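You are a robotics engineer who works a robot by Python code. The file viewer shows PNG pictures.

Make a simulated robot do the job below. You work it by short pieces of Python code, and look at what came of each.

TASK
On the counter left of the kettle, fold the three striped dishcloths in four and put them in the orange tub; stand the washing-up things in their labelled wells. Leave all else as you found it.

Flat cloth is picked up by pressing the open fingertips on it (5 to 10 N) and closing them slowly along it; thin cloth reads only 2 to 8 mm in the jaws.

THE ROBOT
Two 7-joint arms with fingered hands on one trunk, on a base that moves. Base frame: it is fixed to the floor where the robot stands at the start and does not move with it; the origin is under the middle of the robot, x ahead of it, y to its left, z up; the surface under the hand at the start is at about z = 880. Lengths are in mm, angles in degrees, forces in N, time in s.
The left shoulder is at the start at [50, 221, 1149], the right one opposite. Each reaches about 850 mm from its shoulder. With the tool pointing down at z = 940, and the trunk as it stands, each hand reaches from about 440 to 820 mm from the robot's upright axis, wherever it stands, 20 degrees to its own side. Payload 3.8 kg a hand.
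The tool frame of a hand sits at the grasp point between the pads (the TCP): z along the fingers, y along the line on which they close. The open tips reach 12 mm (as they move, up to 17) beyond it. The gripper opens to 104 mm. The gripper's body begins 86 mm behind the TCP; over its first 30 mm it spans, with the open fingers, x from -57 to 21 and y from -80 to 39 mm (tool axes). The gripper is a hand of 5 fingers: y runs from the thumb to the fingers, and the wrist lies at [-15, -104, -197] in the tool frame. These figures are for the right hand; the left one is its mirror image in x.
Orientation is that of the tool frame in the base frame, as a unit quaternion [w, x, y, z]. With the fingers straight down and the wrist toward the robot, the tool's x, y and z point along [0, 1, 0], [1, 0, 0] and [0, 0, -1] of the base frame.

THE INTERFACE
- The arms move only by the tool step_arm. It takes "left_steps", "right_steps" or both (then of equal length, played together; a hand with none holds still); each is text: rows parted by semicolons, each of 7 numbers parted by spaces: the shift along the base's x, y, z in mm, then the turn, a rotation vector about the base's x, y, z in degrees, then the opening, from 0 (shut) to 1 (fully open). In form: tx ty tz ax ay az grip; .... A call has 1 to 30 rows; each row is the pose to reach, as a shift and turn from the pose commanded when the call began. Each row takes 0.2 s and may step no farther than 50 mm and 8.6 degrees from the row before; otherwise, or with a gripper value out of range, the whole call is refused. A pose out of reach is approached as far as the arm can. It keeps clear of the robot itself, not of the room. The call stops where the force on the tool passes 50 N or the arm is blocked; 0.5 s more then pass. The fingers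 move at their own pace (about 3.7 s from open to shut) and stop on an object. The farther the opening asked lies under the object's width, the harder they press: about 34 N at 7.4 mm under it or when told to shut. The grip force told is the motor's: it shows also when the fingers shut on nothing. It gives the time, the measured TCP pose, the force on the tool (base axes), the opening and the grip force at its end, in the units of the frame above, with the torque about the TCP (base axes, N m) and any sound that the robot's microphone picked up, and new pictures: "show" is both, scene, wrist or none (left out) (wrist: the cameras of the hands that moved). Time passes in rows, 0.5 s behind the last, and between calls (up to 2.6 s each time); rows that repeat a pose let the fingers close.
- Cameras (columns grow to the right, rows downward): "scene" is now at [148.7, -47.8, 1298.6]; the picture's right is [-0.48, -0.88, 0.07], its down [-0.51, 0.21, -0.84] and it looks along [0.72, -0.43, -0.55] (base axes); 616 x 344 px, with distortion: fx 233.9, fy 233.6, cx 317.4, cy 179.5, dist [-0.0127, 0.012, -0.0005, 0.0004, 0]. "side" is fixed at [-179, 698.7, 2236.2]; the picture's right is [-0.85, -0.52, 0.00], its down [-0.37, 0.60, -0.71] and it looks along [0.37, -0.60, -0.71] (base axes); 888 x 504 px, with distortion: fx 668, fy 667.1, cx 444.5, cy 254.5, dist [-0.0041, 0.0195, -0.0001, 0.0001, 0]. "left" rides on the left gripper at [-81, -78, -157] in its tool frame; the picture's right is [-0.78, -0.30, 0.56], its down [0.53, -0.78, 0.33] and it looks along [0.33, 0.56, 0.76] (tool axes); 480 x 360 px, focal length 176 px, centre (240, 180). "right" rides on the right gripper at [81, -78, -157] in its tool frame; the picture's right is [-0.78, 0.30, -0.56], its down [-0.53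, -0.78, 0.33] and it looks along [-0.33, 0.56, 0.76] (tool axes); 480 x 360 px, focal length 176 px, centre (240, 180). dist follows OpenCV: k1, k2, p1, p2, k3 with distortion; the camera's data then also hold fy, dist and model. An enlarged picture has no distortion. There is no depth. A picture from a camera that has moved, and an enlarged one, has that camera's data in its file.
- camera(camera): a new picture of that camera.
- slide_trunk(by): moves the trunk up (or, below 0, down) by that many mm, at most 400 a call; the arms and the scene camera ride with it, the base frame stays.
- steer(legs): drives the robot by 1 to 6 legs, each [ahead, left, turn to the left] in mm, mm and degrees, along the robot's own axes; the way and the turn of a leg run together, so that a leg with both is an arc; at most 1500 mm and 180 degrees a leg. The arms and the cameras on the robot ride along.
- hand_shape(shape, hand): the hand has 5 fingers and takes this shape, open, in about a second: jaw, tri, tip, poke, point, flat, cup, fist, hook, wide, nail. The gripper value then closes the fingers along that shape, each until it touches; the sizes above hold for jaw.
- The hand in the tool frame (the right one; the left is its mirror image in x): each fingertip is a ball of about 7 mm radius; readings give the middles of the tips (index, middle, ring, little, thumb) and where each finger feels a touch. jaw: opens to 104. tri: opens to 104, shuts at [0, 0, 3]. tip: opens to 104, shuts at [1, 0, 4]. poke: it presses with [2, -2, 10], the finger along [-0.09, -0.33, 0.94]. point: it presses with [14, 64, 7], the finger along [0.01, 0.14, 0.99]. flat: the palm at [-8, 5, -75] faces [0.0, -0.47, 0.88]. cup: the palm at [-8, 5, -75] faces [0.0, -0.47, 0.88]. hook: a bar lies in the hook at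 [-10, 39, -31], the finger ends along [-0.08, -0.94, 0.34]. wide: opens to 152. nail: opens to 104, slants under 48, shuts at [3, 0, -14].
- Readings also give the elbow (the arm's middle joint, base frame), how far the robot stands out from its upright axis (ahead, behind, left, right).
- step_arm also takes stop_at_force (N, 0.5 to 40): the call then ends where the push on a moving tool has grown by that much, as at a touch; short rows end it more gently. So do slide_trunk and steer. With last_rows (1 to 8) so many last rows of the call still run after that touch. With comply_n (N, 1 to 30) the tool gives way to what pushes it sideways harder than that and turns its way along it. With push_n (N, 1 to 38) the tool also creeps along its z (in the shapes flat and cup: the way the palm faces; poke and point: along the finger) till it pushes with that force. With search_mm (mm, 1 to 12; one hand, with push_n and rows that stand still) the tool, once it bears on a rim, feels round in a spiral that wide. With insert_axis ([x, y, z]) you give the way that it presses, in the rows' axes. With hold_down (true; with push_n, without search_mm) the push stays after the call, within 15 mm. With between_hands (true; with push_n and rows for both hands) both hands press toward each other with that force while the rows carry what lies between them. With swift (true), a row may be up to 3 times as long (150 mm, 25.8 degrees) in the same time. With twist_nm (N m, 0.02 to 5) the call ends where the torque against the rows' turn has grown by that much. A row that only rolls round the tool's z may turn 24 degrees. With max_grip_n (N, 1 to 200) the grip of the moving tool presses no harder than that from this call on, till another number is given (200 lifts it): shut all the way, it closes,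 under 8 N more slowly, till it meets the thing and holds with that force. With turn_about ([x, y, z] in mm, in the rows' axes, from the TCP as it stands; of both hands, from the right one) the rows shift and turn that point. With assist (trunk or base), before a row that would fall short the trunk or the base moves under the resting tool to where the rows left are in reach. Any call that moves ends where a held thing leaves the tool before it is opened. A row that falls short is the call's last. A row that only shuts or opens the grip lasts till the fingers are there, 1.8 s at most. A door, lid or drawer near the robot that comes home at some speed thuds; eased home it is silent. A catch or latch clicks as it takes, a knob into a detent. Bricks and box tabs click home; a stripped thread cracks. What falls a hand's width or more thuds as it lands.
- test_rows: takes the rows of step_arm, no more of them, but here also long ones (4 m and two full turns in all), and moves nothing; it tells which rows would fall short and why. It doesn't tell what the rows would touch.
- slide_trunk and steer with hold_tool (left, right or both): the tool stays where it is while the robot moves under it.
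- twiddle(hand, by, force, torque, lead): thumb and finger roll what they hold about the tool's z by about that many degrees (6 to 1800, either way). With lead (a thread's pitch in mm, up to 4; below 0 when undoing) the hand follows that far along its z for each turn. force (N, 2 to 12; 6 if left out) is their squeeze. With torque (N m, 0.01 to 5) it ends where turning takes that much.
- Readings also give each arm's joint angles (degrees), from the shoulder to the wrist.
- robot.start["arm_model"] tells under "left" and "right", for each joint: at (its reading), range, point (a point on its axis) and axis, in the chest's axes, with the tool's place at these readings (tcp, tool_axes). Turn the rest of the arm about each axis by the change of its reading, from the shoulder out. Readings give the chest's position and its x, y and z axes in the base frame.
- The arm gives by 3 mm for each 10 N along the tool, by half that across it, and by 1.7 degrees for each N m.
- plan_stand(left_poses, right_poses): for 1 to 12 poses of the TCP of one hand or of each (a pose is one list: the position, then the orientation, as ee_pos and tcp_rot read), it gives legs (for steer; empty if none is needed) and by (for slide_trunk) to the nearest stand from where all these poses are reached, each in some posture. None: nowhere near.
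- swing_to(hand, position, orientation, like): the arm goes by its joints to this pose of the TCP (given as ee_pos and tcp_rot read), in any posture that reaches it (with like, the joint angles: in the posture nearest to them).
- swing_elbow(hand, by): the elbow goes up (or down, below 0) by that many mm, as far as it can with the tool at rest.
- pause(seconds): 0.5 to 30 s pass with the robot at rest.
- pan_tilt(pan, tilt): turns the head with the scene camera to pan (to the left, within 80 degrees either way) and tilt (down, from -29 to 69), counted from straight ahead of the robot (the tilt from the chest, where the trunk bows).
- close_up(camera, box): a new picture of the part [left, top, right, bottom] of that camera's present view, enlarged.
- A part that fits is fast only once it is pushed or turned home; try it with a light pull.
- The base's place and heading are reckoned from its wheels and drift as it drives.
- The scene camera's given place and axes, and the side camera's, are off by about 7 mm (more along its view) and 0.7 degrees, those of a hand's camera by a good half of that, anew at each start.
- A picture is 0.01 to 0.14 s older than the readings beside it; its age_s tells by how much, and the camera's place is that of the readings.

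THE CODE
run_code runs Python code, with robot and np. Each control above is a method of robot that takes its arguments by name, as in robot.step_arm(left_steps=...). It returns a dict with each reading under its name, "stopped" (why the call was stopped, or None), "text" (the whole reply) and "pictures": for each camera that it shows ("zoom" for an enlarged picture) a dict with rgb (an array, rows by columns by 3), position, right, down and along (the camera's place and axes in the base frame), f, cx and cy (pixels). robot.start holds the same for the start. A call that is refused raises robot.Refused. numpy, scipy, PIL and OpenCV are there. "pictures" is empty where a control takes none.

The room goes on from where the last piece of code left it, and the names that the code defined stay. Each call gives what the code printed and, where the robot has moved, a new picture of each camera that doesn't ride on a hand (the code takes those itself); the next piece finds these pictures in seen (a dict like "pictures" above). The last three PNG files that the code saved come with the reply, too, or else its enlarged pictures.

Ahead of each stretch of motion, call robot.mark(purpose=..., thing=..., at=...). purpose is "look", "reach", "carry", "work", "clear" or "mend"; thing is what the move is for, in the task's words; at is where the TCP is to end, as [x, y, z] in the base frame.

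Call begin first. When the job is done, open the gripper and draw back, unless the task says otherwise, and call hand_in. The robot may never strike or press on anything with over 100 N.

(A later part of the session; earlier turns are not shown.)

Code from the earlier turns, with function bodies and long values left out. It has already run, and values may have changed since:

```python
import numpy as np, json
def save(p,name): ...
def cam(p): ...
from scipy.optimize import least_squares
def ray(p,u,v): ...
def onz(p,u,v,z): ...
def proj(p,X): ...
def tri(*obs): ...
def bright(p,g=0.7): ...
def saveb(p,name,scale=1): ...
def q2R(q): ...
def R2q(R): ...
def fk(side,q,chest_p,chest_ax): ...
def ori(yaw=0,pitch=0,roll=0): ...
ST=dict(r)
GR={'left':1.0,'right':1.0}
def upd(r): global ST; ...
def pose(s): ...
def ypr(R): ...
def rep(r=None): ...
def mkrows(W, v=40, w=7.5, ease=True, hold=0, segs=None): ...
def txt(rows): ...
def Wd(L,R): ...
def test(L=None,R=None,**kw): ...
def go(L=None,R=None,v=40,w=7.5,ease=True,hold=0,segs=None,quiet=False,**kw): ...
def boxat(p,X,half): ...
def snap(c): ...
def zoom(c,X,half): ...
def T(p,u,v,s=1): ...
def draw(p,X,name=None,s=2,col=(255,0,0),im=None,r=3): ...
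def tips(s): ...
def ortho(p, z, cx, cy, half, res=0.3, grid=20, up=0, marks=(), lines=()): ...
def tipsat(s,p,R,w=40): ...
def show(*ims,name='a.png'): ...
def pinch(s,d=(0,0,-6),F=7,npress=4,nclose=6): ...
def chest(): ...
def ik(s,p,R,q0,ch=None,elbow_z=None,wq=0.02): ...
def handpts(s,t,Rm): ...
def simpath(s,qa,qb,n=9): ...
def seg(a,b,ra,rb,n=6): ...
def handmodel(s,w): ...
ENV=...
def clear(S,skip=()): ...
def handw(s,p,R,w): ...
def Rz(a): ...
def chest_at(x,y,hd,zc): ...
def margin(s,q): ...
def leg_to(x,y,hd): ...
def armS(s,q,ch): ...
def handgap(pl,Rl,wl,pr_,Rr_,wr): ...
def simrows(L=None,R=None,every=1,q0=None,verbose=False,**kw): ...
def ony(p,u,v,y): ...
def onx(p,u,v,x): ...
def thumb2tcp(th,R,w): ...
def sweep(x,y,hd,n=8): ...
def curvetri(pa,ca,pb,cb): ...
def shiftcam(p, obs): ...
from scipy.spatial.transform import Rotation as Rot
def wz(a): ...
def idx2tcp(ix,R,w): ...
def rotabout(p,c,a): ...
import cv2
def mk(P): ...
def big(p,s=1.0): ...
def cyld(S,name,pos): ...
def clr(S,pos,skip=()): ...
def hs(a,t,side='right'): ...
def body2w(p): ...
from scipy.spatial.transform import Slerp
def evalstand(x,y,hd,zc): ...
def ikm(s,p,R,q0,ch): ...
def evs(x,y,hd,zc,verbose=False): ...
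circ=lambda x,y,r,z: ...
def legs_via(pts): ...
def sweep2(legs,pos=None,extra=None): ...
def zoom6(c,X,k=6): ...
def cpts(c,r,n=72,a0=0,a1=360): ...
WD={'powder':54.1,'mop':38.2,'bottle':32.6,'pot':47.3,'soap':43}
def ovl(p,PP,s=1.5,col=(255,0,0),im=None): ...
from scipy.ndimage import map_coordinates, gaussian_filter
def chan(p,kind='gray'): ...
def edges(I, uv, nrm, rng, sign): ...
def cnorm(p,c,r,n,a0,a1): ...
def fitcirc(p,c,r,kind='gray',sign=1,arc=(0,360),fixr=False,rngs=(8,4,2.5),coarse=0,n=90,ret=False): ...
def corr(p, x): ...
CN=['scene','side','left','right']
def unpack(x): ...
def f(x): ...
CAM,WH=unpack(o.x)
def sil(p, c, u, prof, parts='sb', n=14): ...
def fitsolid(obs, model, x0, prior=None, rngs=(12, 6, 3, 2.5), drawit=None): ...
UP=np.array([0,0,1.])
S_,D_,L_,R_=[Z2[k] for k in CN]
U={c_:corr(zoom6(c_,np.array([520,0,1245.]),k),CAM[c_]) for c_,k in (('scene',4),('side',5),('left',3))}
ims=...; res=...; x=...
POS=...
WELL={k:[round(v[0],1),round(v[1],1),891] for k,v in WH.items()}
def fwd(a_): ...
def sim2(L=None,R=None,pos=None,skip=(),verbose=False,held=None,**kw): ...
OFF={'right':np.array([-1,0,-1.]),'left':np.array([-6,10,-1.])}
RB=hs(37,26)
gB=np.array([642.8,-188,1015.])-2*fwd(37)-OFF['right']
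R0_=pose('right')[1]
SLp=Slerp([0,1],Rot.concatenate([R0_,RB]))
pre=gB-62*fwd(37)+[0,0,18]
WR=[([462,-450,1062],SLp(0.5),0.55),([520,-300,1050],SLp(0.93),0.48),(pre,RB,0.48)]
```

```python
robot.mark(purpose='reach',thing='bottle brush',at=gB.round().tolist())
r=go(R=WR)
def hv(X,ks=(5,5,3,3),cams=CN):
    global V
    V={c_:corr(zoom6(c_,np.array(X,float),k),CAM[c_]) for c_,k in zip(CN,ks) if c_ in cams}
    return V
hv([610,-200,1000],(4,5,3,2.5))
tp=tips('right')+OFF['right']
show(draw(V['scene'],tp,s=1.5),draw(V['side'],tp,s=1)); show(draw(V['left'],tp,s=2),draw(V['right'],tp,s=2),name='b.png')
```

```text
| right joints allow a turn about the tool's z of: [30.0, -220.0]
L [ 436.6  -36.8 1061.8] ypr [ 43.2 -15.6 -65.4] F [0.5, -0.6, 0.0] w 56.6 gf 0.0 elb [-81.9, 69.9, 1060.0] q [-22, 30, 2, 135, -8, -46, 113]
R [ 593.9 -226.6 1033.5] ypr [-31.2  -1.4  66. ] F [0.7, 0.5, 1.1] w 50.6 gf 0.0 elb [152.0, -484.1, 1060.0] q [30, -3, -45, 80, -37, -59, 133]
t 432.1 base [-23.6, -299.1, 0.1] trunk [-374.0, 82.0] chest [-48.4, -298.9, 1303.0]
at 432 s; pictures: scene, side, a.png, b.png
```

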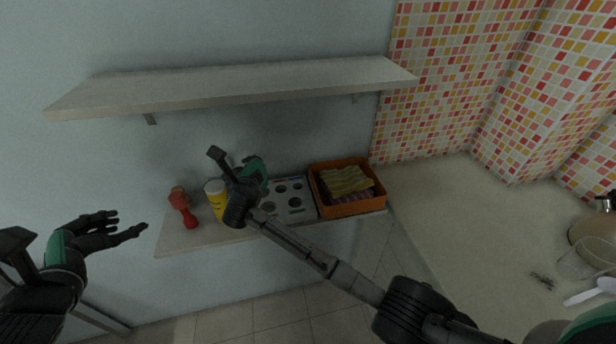

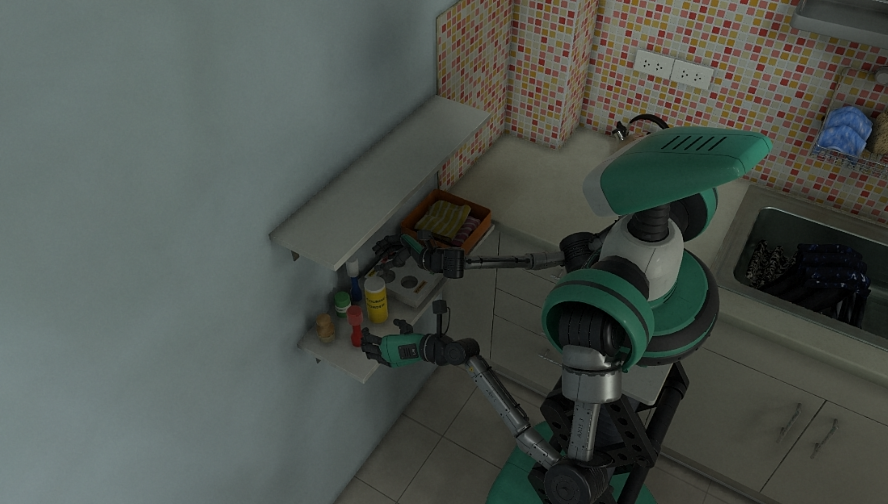

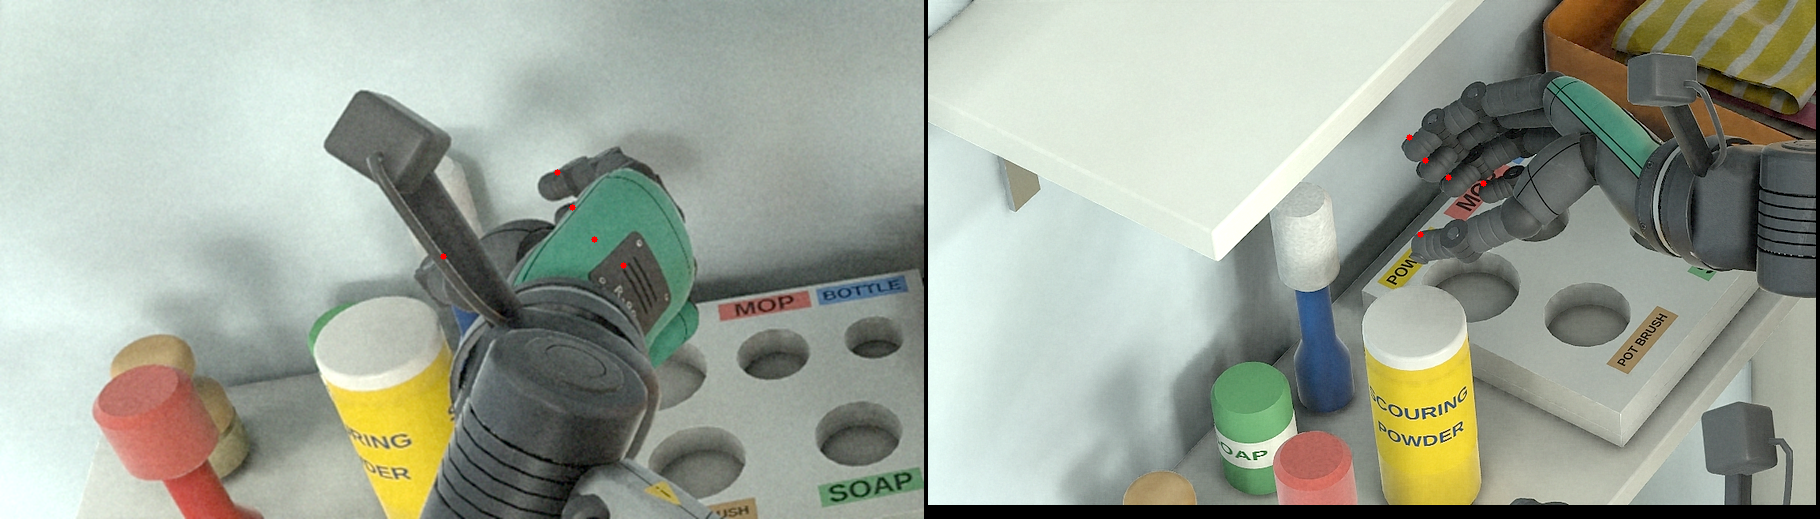

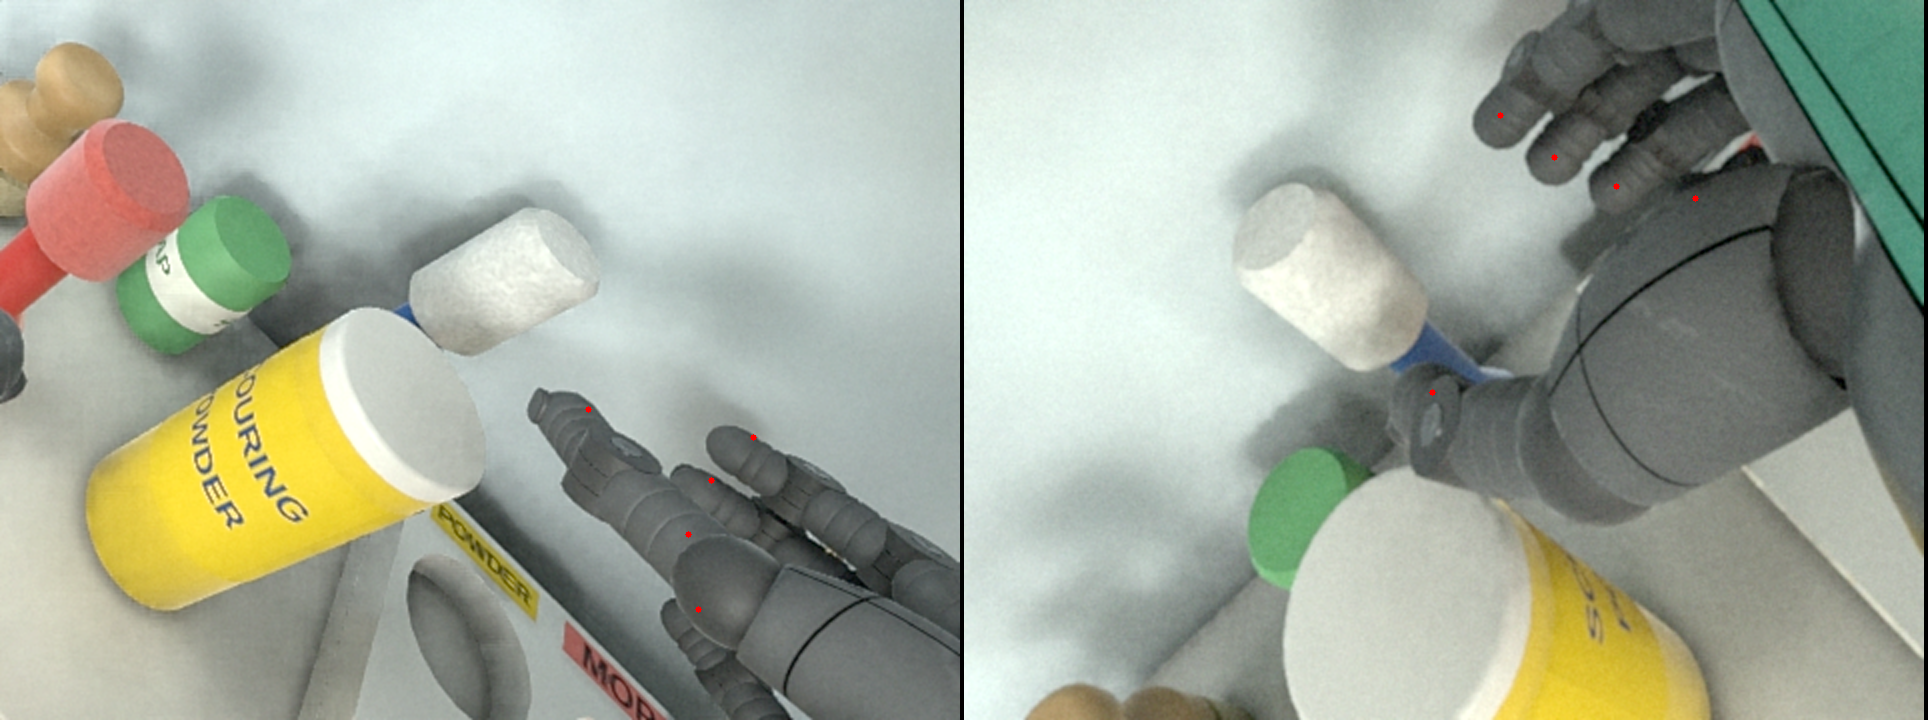

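```python
Xi=tri(T(V['scene'],554,185,1.5),T(V['side'],1415-928,149),T(V['left'],732,450,2)); print(Xi,Xi[0]-tips('right')[0])
Xm=tri(T(V['side'],1430-928,170),T(V['left'],696,488,2)); print(Xm,Xm[0]-tips('right')[1])
print(ST['right_fingertips'])
# the right camera: shift that puts brush head, can and soap on their places
def fitshift(p,items,x0=(0,0,0),rngs=(25,12,6,3),pw=0.05):
    x=np.array(x0,float); Is={k:gaussian_filter(chan(p,k),1.1) for k in set(i[0] for i in items)}
    for rg in rngs:
        EE=[]
        for kind,sg,c_,prof,parts in items:
            uv,nr=sil(p,np.array(c_)-x,UP,prof,parts); E,g=edges(Is[kind],uv,nr,rg,sg); EE.append((E,nr,np.clip(g/max(np.percentile(g,60),0.01),0,1)))
        f=lambda x:np.r_[np.concatenate([w*((sil(p,np.array(c_)-x,UP,prof,parts)[0]-E)*nr).sum(1) for (kind,sg,c_,prof,parts),(E,nr,w) in zip(items,EE)]),pw*x]
        o=least_squares(f,x,loss='cauchy',f_scale=max(0.7,rg/5)); x=o.x
    im=ovl(p,[],2)
    for kind,sg,c_,prof,parts in items:
        for uu,vv in sil(p,np.array(c_)-x,UP,prof,parts)[0]: cv2.circle(im,(int(round(uu*2-.5)),int(round(vv*2-.5))),1,(255,0,255),-1)
    return x,np.median(np.abs(o.fun)),im
pr_=zoom6('right',np.array([610,-190,1000.]),2)
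x,res,im=fitshift(pr_,[('gray',0,POS['bottle'],(106,15.5,143,15.5),'s'),('yellow',1,POS['powder'],(3,25.9,119.8,25.9),'f'),('yellow',-1,POS['powder'],(3,25.9,119.8,25.9),'b'),('green',-1,POS['soap'],(3,19.9,63.6,18.7),'t'),('red',-1,POS['mop'],(89,18.7,121,18.7),'st')],x0=(-2,0,-4))
print(x.round(1),res); show(draw(pr_,tips('right'),im=im))
```

```text
(array([ 613.1, -246.7, 1032.5]), [0.7, 0.1, 0.7]) [-5.7  2.1 -5.5]
(array([ 607.1, -249.9, 1017.7]), [0.1, 0.1]) [-5.6  2.4 -3.9]
[[7.0, 32.7, 3.8], [-10.9, 31.9, 4.6], [-28.3, 32.7, 1.0], [-42.8, 33.9, -11.8], [0.5, -33.1, 2.6]]
[-5.6  1.2 -8.6] 0.14043532573938267
at 432 s; pictures: a.png
```

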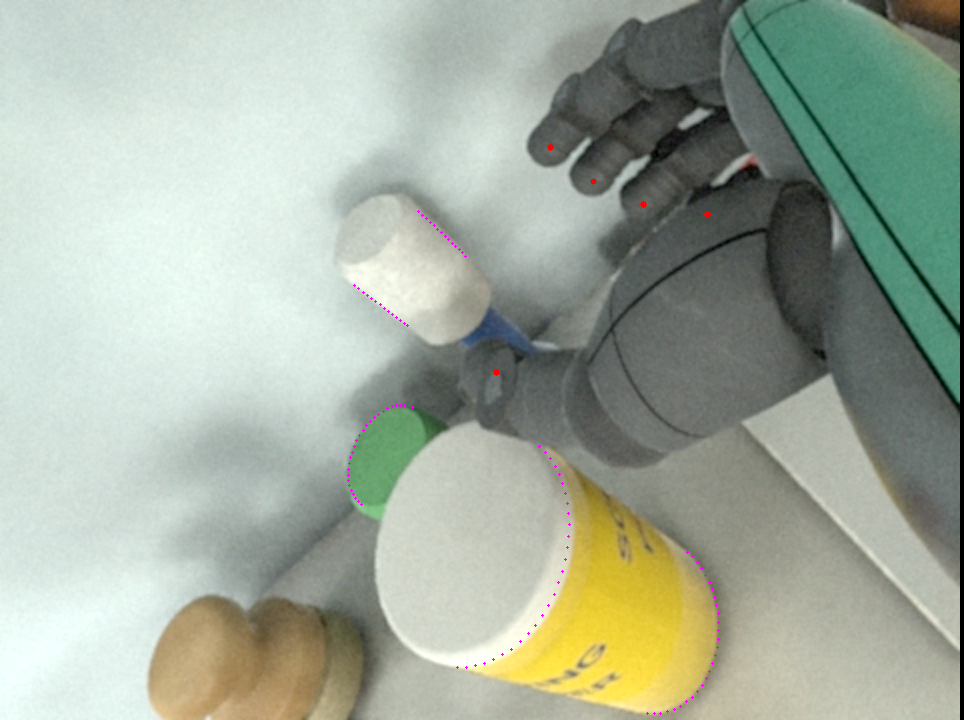

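```python
OFF['right']=np.array([-5.6,2.0,-5.3])
gB=np.array([642.8,-188,1015.])-2*fwd(37)-OFF['right']
p0=pose('right')[0]
WR=[(gB-25*fwd(37)+[0,0,6],RB,0.48),(gB,RB,0.46)]
sim2(R=WR,skip=('bottle',),v=16); 
r=go(R=WR,v=16)
hv([625,-190,1000],(4,6,3,2.5))
tp=tips('right')+OFF['right']
show(draw(V['scene'],tp,s=1.5),draw(V['side'],tp,s=1)); pr_=zoom6('right',np.array([630,-190,1000.]),2.5); show(draw(V['left'],tp,s=2),draw(pr_,tips('right'),s=2),name='b.png')
```

```text
right 6 rows arm [('powder', (90, 5)), ('ushelf', (118, 4))] hand [('powder', (11, 1, 36)), ('wall', (11, 5, 0)), ('ushelf', (47, 4, 65))] mrg 16 q [ 49.  -7. -59.  55. -29. -56. 150.]
 hands gap (101, 5)
  | right joints allow a turn about the tool's z of: [110.0, -100.0]
L [ 436.6  -36.8 1061.9] ypr [ 43.2 -15.6 -65.4] F [0.5, -0.6, 0.3] w 56.6 gf 0.1 elb [-82.0, 70.0, 1061.1] q [-22, 30, 2, 135, -8, -46, 113]
R [ 646.4 -191.4 1020.8] ypr [-31.7  -0.8  65.6] F [0.7, 0.6, 0.8] w 48.0 gf 0.0 elb [218.1, -462.1, 1125.9] q [50, -6, -62, 55, -27, -57, 152]
t 433.7 base [-23.6, -299.1, 0.1] trunk [-374.0, 82.0] chest [-48.4, -298.7, 1303.8]
at 434 s; pictures: scene, side, a.png, b.png
```

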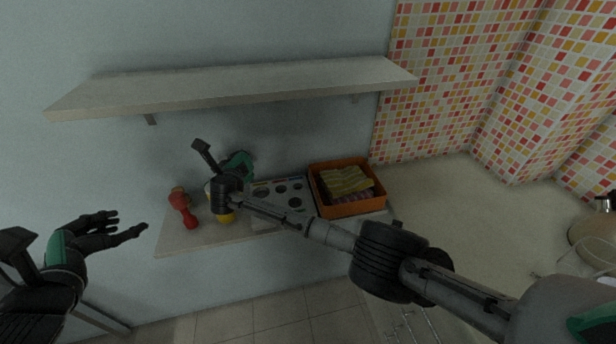

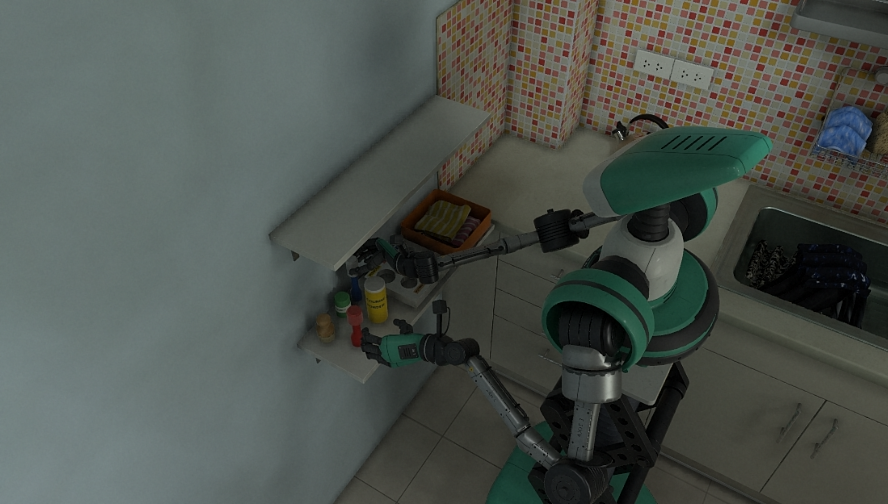

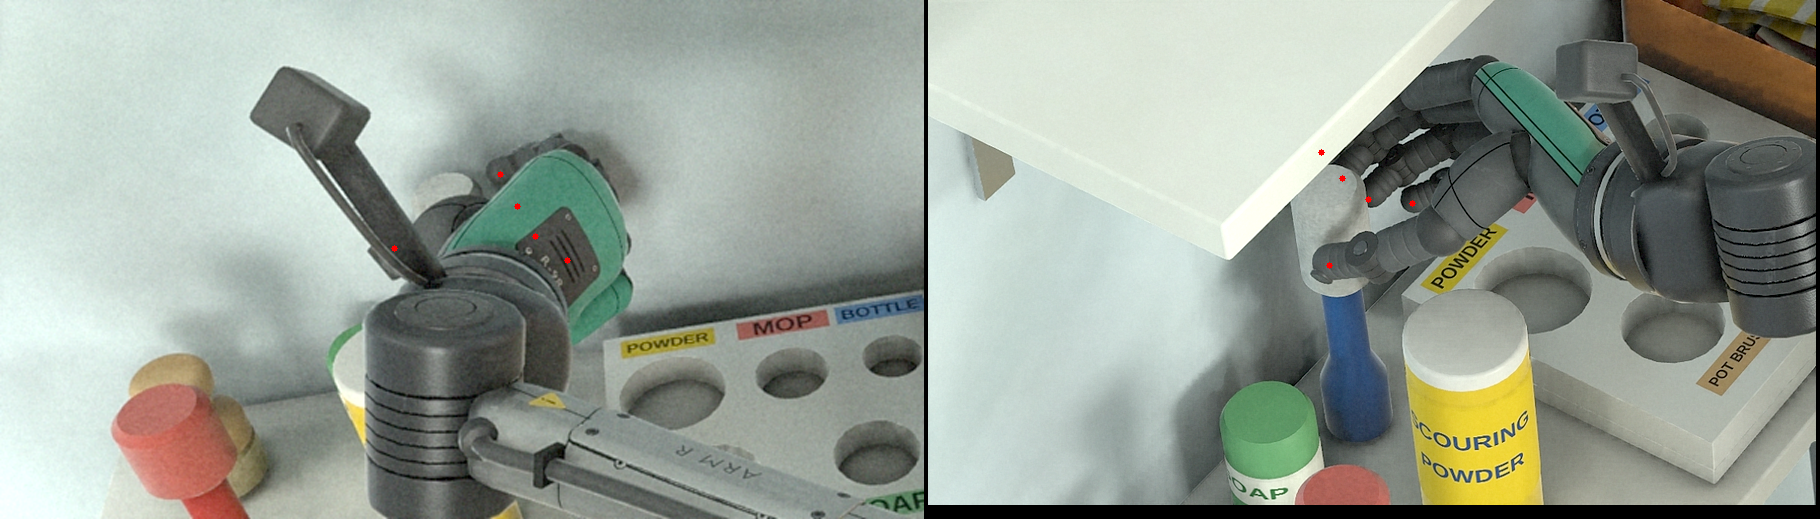

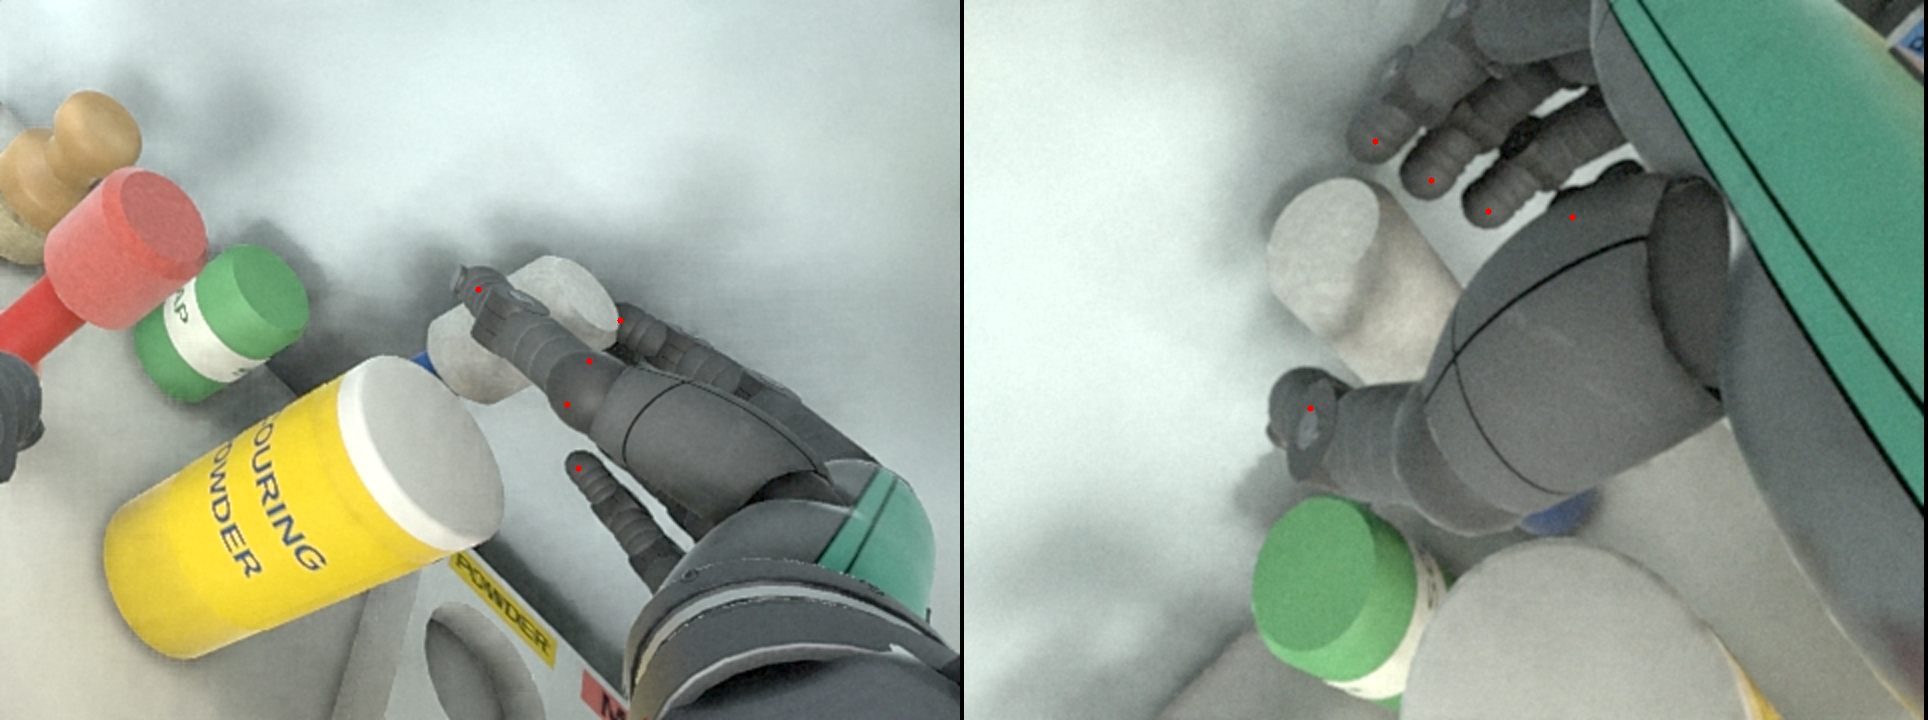

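```python
robot.mark(purpose='reach',thing='bottle brush',at=gB.round().tolist())
r=robot.step_arm(right_steps='0 0 0 0 0 0 0',max_grip_n=10); GR['right']=0.0; rep(r); print(ST['right_fingertips'])
hv([635,-190,950],(4,6,3,2.5))
tp=tips('right')+OFF['right']
x,res,ims=fitsolid([(V['side'],'blue',-1,0,'sb'),(V['side'],'blue',-1,1,'s')],lambda x:(np.r_[x[:2],881.6],UP,[(0,13.5,30,14.6),(55,8.3,95,8.3)]),[642.8,-188],rngs=(8,4,3)); print(x.round(1),res)
pr_=zoom6('right',np.array([630,-190,1000.]),2.5); show(draw(V['side'],tp,s=1,im=ims[0]),draw(pr_,tips('right'),s=2))
```

```text
| left_mean force: [0.5, -0.65, 0.21]
  | right_mean force: [0.83, 0.68, 1.13]
  | right_touch: [[6.5, 14.5, 4.5], [-11.2, 14.1, 4.5], -, -, [-0.4, -18.1, 4.4]]
  | right joints allow a turn about the tool's z of: [110.0, -100.0]
L [ 436.6  -36.8 1061.7] ypr [ 43.2 -15.6 -65.4] F [0.5, -0.6, 0.3] w 56.6 gf 0.1 elb [-82.0, 70.0, 1061.1] q [-22, 30, 2, 135, -8, -46, 113]
R [ 646.1 -191.8 1020.4] ypr [-31.7  -0.9  65.5] F [0.9, 0.6, 1.2] w 23.4 gf 10.0 elb [218.1, -462.1, 1125.9] q [50, -6, -62, 55, -27, -57, 151]
t 435.6 base [-23.6, -299.1, 0.1] trunk [-374.0, 82.0] chest [-48.4, -298.8, 1303.8]
[[5.8, 19.2, 3.6], [-10.8, 17.9, 4.4], [-26.7, 12.8, 0.5], [-41.4, 14.5, -11.4], [0.2, -22.6, 2.6]]
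[ 642.8 -184.8] 0.32718702454198506
at 436 s; pictures: scene, side, a.png
```

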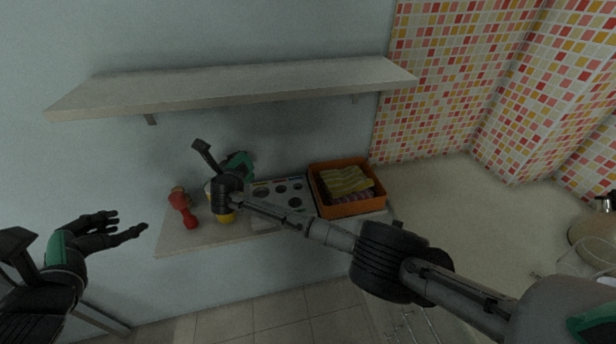

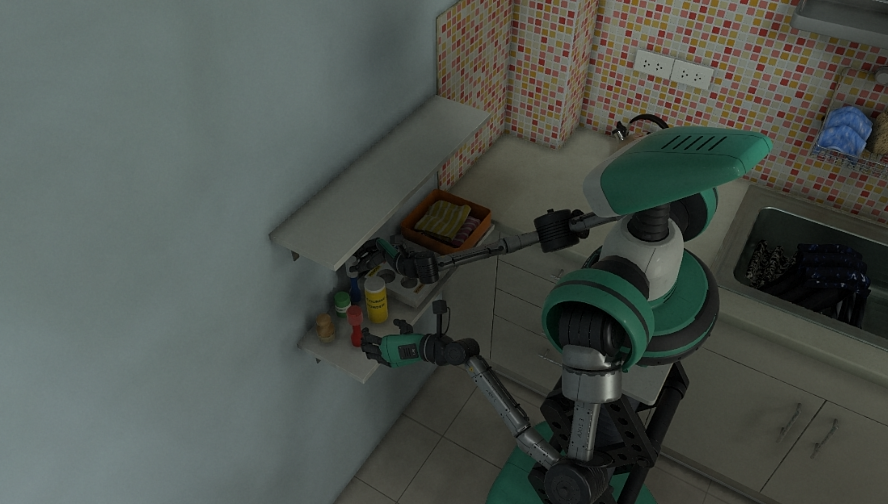

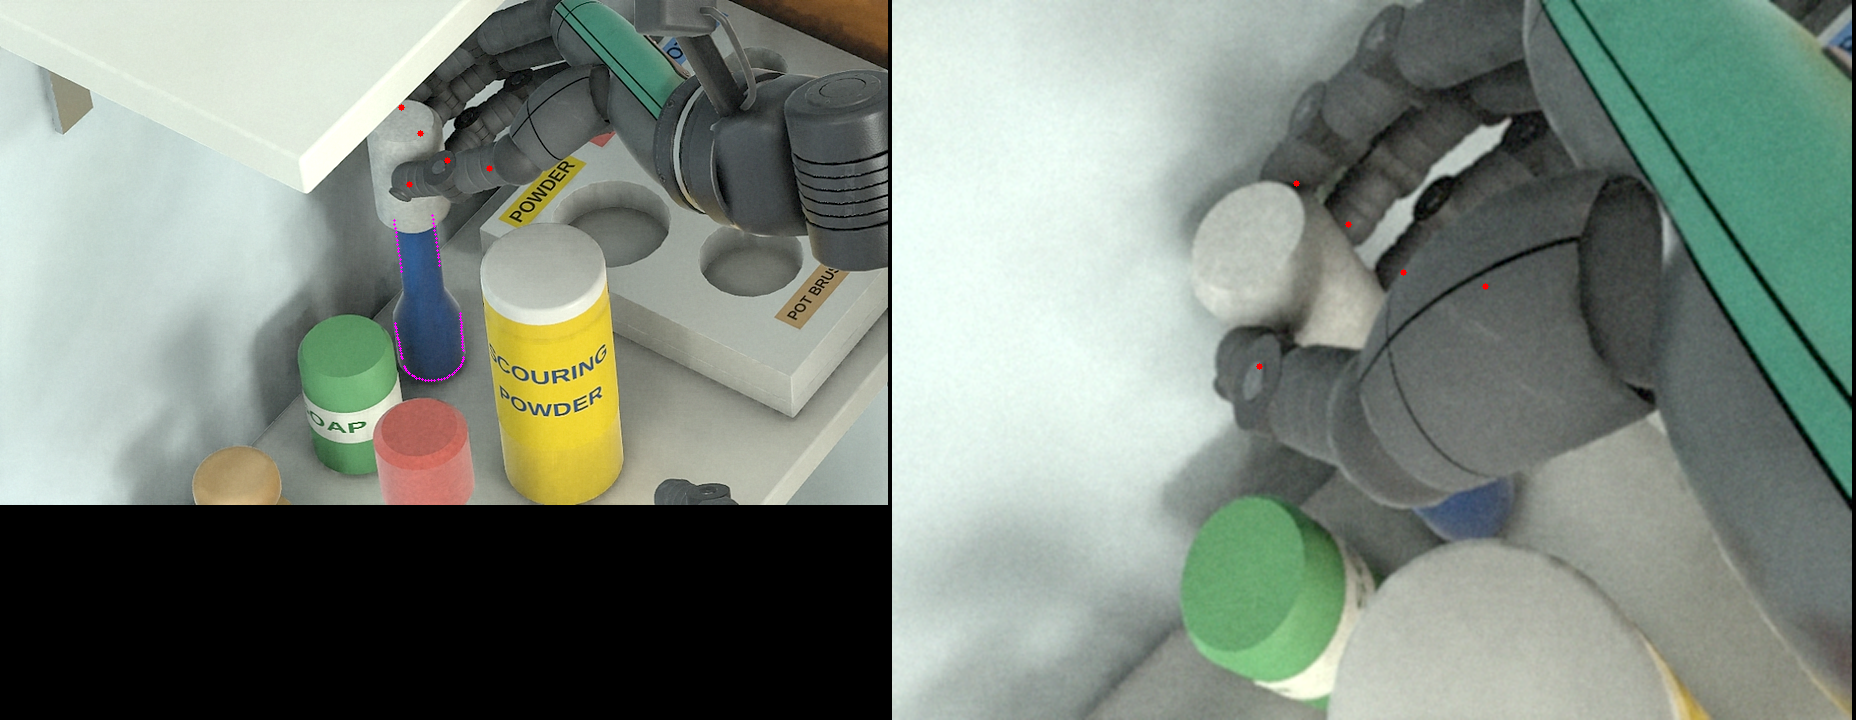

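```python
pG,RG=pose('right'); B0=np.array([642.8,-185,880.])
hov=pG+np.array([606.1,-388.9,917])-B0
WR=[(pG+[-3,-3,26],None,0),(pG+[-10,-24,39],None,0),(hov+[-2,40,3],None,0),(hov,None,0)]
sim2(R=WR,skip=('bottle',),held={'right':28},v=25); test(R=WR+[(hov-[0,0,27],None,0)],v=25)
rows=mkrows(Wd(None,WR),v=25)['right']; print((rows[:,:3]+B0).round(0))
cs=RG.apply([88,-90,-172])+pG+OFF['right']; print(cs)
hv(cs,(6,6,3,3),cams=('scene','side'))
def sph(p,c_,r):
    u,v=proj(p,[c_])[0]; rr=r*p['f']/np.linalg.norm(np.array(p['position'])-c_); return u,v,rr
ims=[]
for k,s in(('scene',1.5),('side',1)):
    im=ovl(V[k],[],s); u,v,rr=sph(V[k],cs,24); cv2.circle(im,(int(u*s),int(v*s)),int(rr*s),(255,0,0),1); ims.append(im)
show(*ims)
```

```text
right 11 rows arm [('ushelf', (90, 2)), ('powder', (100, 0))] hand [('ushelf', (16, 2, 65)), ('wall', (18, 0, 0)), ('powder', (20, 0, 40)), ('tubL', (72, 10, 27))] mrg 17 q [ 39.  31. -52.  98. -12. -58. 140.]
 hands gap (103, 0)
12 rows: every row is in reach
[[ 642. -186.  893.]
 [ 639. -190.  909.]
 [ 632. -212.  919.]
 [ 625. -235.  919.]
 [ 619. -259.  920.]
 [ 613. -283.  920.]
 [ 608. -308.  920.]
 [ 605. -333.  920.]
 [ 604. -358.  920.]
 [ 605. -378.  918.]
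 [ 606. -389.  917.]]
[ 493.4 -186.  1169.3]
at 436 s; pictures: scene, side, a.png
```

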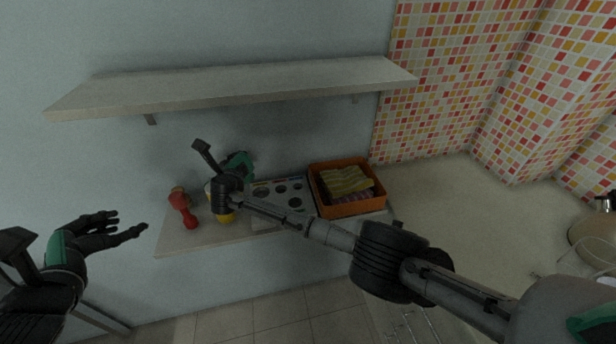

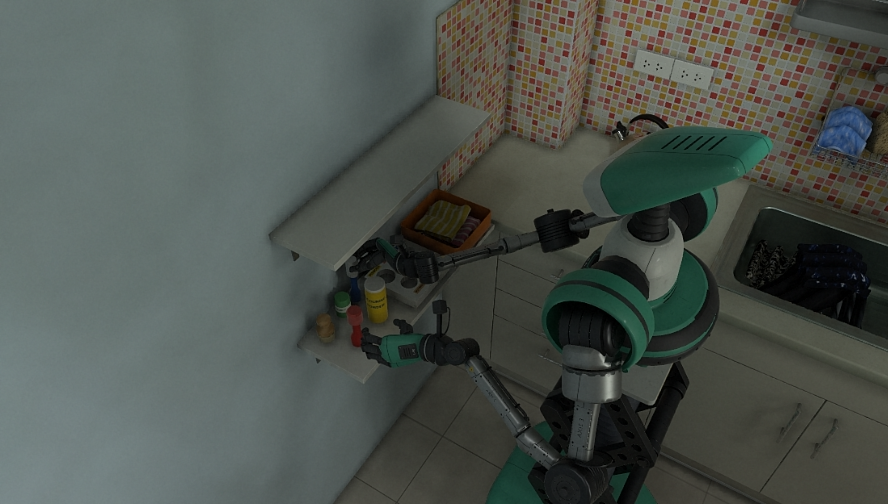

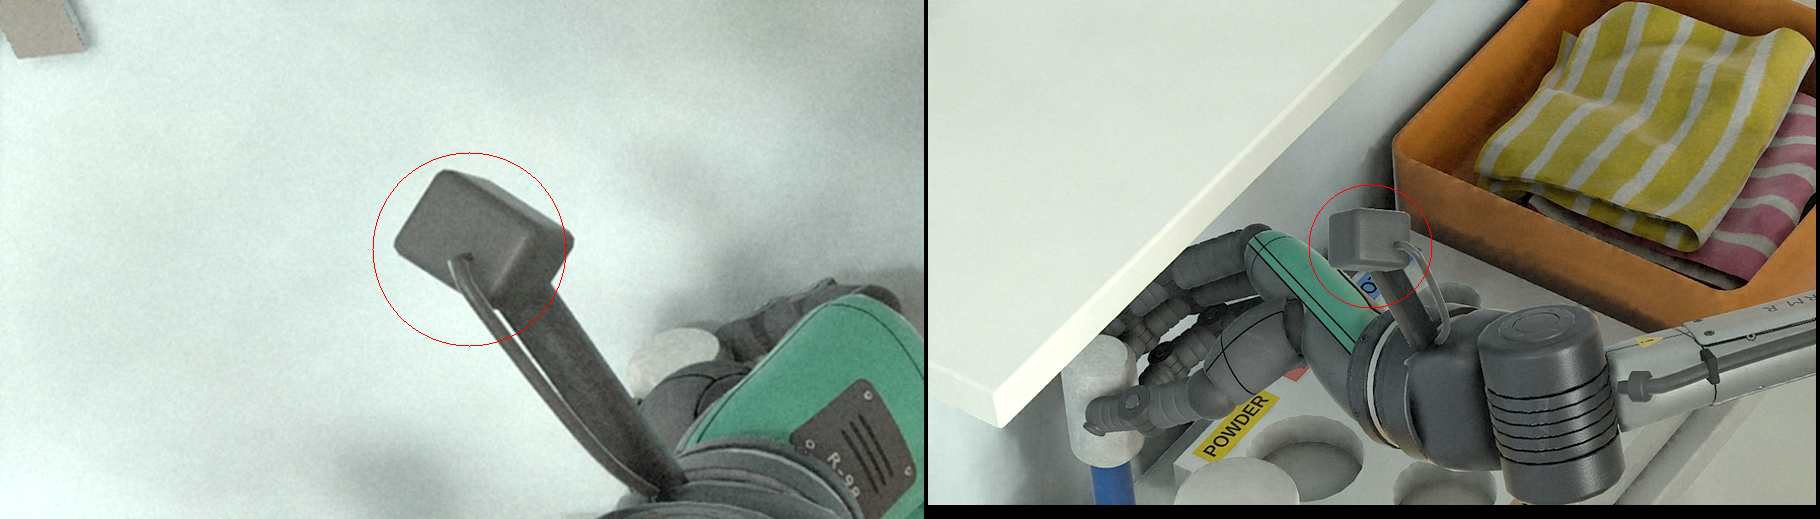

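```python
hov=pG+np.array([606.1,-388.9,918])-B0
WR=[(pG+[-3,-2,27],None,0),(pG+[-12,-20,42],None,0),(hov+[-2,45,6],None,0),(hov,None,0)]
robot.mark(purpose='carry',thing='bottle brush',at=(hov-[0,0,27]).round().tolist())
r=go(R=WR,v=25)
V={c_:corr(zoom6(c_,np.array([600,-380,945.]),k),CAM[c_]) for c_,k in zip(CN,(6,6,4,3))}
PP=[cpts([*WELL[k][:2],910],WD[k]/2,36) for k in WD]
show(ovl(V['scene'],PP),ovl(V['side'],PP,1)); show(ovl(V['left'],PP),ovl(V['right'],PP),name='b.png')
```

```text
| right_touch: [[5.6, 14.0, 4.4], [-10.3, 12.3, 4.1], -, -, [0.9, -17.6, 3.7]]
  | right joints allow a turn about the tool's z of: [150.0, -80.0]
L [ 436.6  -36.8 1061.6] ypr [ 43.2 -15.6 -65.4] F [0.5, -0.7, 0.1] w 56.6 gf 0.0 elb [-82.0, 70.0, 1061.1] q [-22, 30, 2, 135, -8, -46, 113]
R [ 610.  -395.1 1058.2] ypr [-31.8  -1.1  65.4] F [0.8, 0.7, 0.7] w 23.7 gf 9.8 elb [168.8, -654.9, 1112.9] q [40, 32, -54, 98, -12, -58, 141]
t 438.4 base [-23.6, -299.1, 0.1] trunk [-374.0, 82.0] chest [-48.3, -298.8, 1303.8]
at 438 s; pictures: scene, side, a.png, b.png
```

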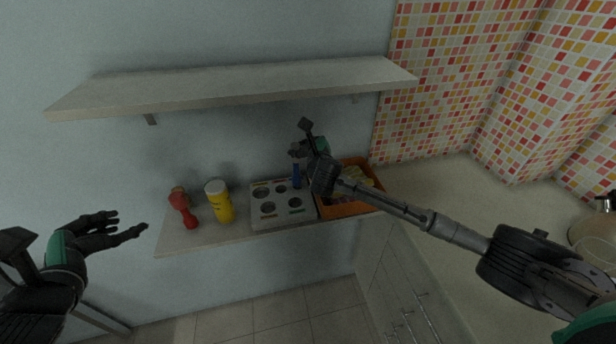

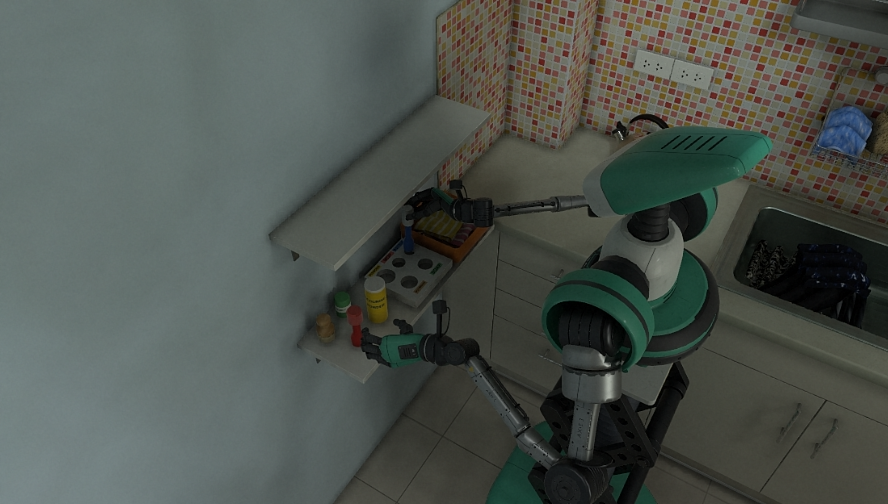

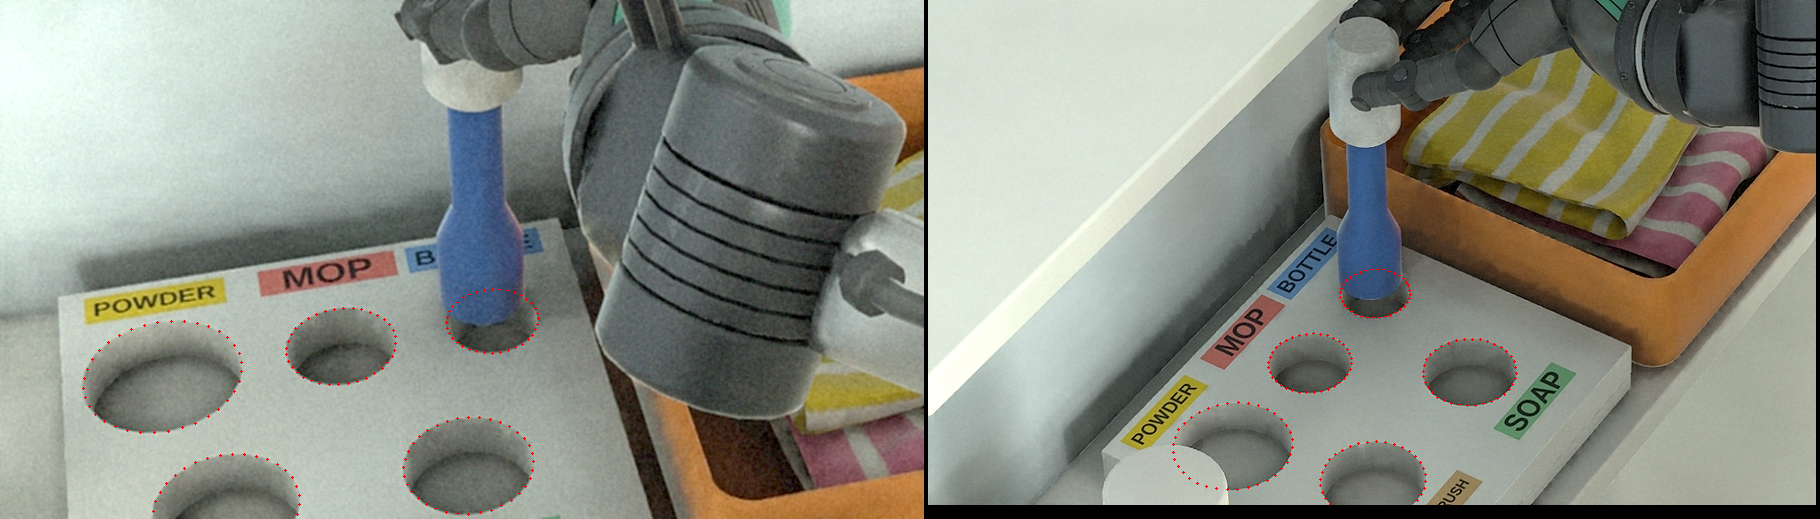

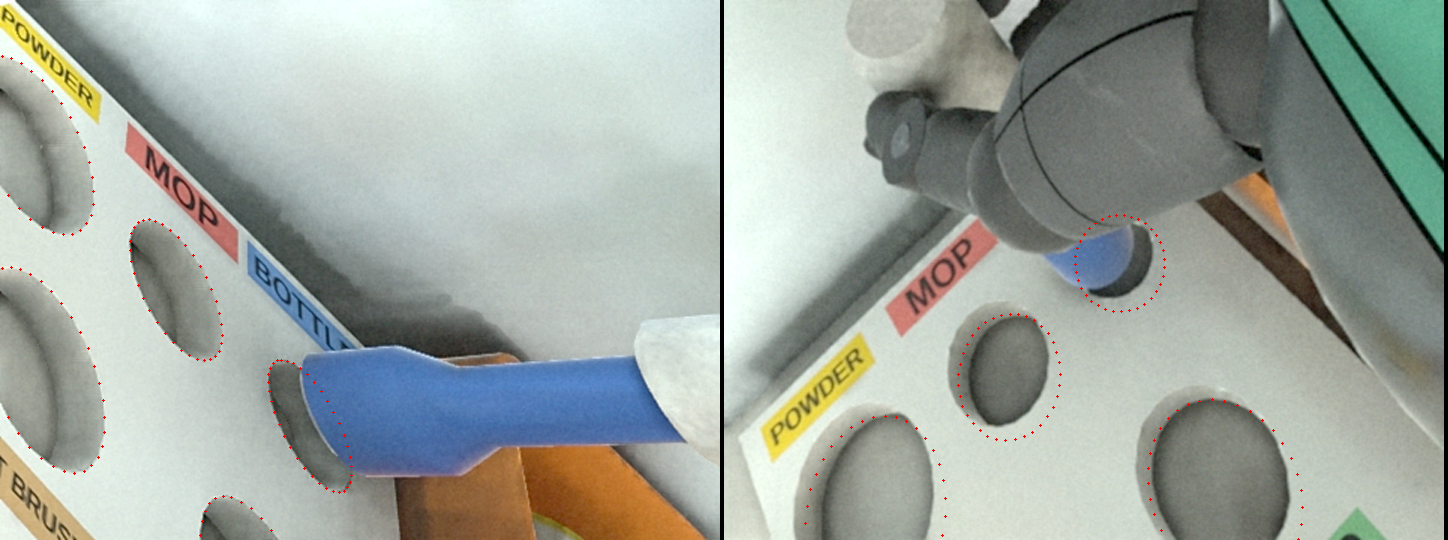

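```python
def rereg(p,keys):
    # shift the camera so that the visible wells fall on their places
    ds=[]
    for k in keys:
        c_,r_,res=fitcirc(p,[*WH[k][:2],910],WH[k][2],fixr=True,coarse=4); ds.append(np.r_[WH[k][:2]-c_[:2],0])
    ds=np.array(ds); d_=np.median(ds,0); print('rereg',ds[:,:2].round(1).tolist())
    q=dict(p); q['position']=np.array(p['position'])+d_; return q
V['scene']=rereg(V['scene'],['mop','soap','powder']); V['side']=rereg(V['side'],['mop','soap']); V['left']=rereg(V['left'],['mop'])
def tiltu(x): return np.array([np.tan(np.radians(x[0])),np.tan(np.radians(x[1])),1.])
ob=[(V[k],'blue',-1,j,pt) for k in('scene','side','left') for j,pt in((0,'sb'),(1,'s'))]
x,res,ims=fitsolid(ob,lambda x:(x[:3],tiltu(x[3:5]),[(0,x[5],30,x[6]),(50,x[7],95,x[7])]),[606,-388,920,0,0,13.5,14.6,8.3],rngs=(14,8,4,3)); print(x.round(1),res); XB=x
show(ims[0],ims[1]); show(ims[2],name='b.png')
```

```text
rereg [[-0.0, -0.1], [0.1, -0.2], [-0.0, -0.2]]
rereg [[0.1, -0.3], [-0.0, -0.2]]
rereg [[0.1, -0.1]]
[ 606.1 -385.8  922.4    0.1   -1.6   14.2   14.5    8.8] 0.3993581764018204
at 438 s; pictures: a.png, b.png
```

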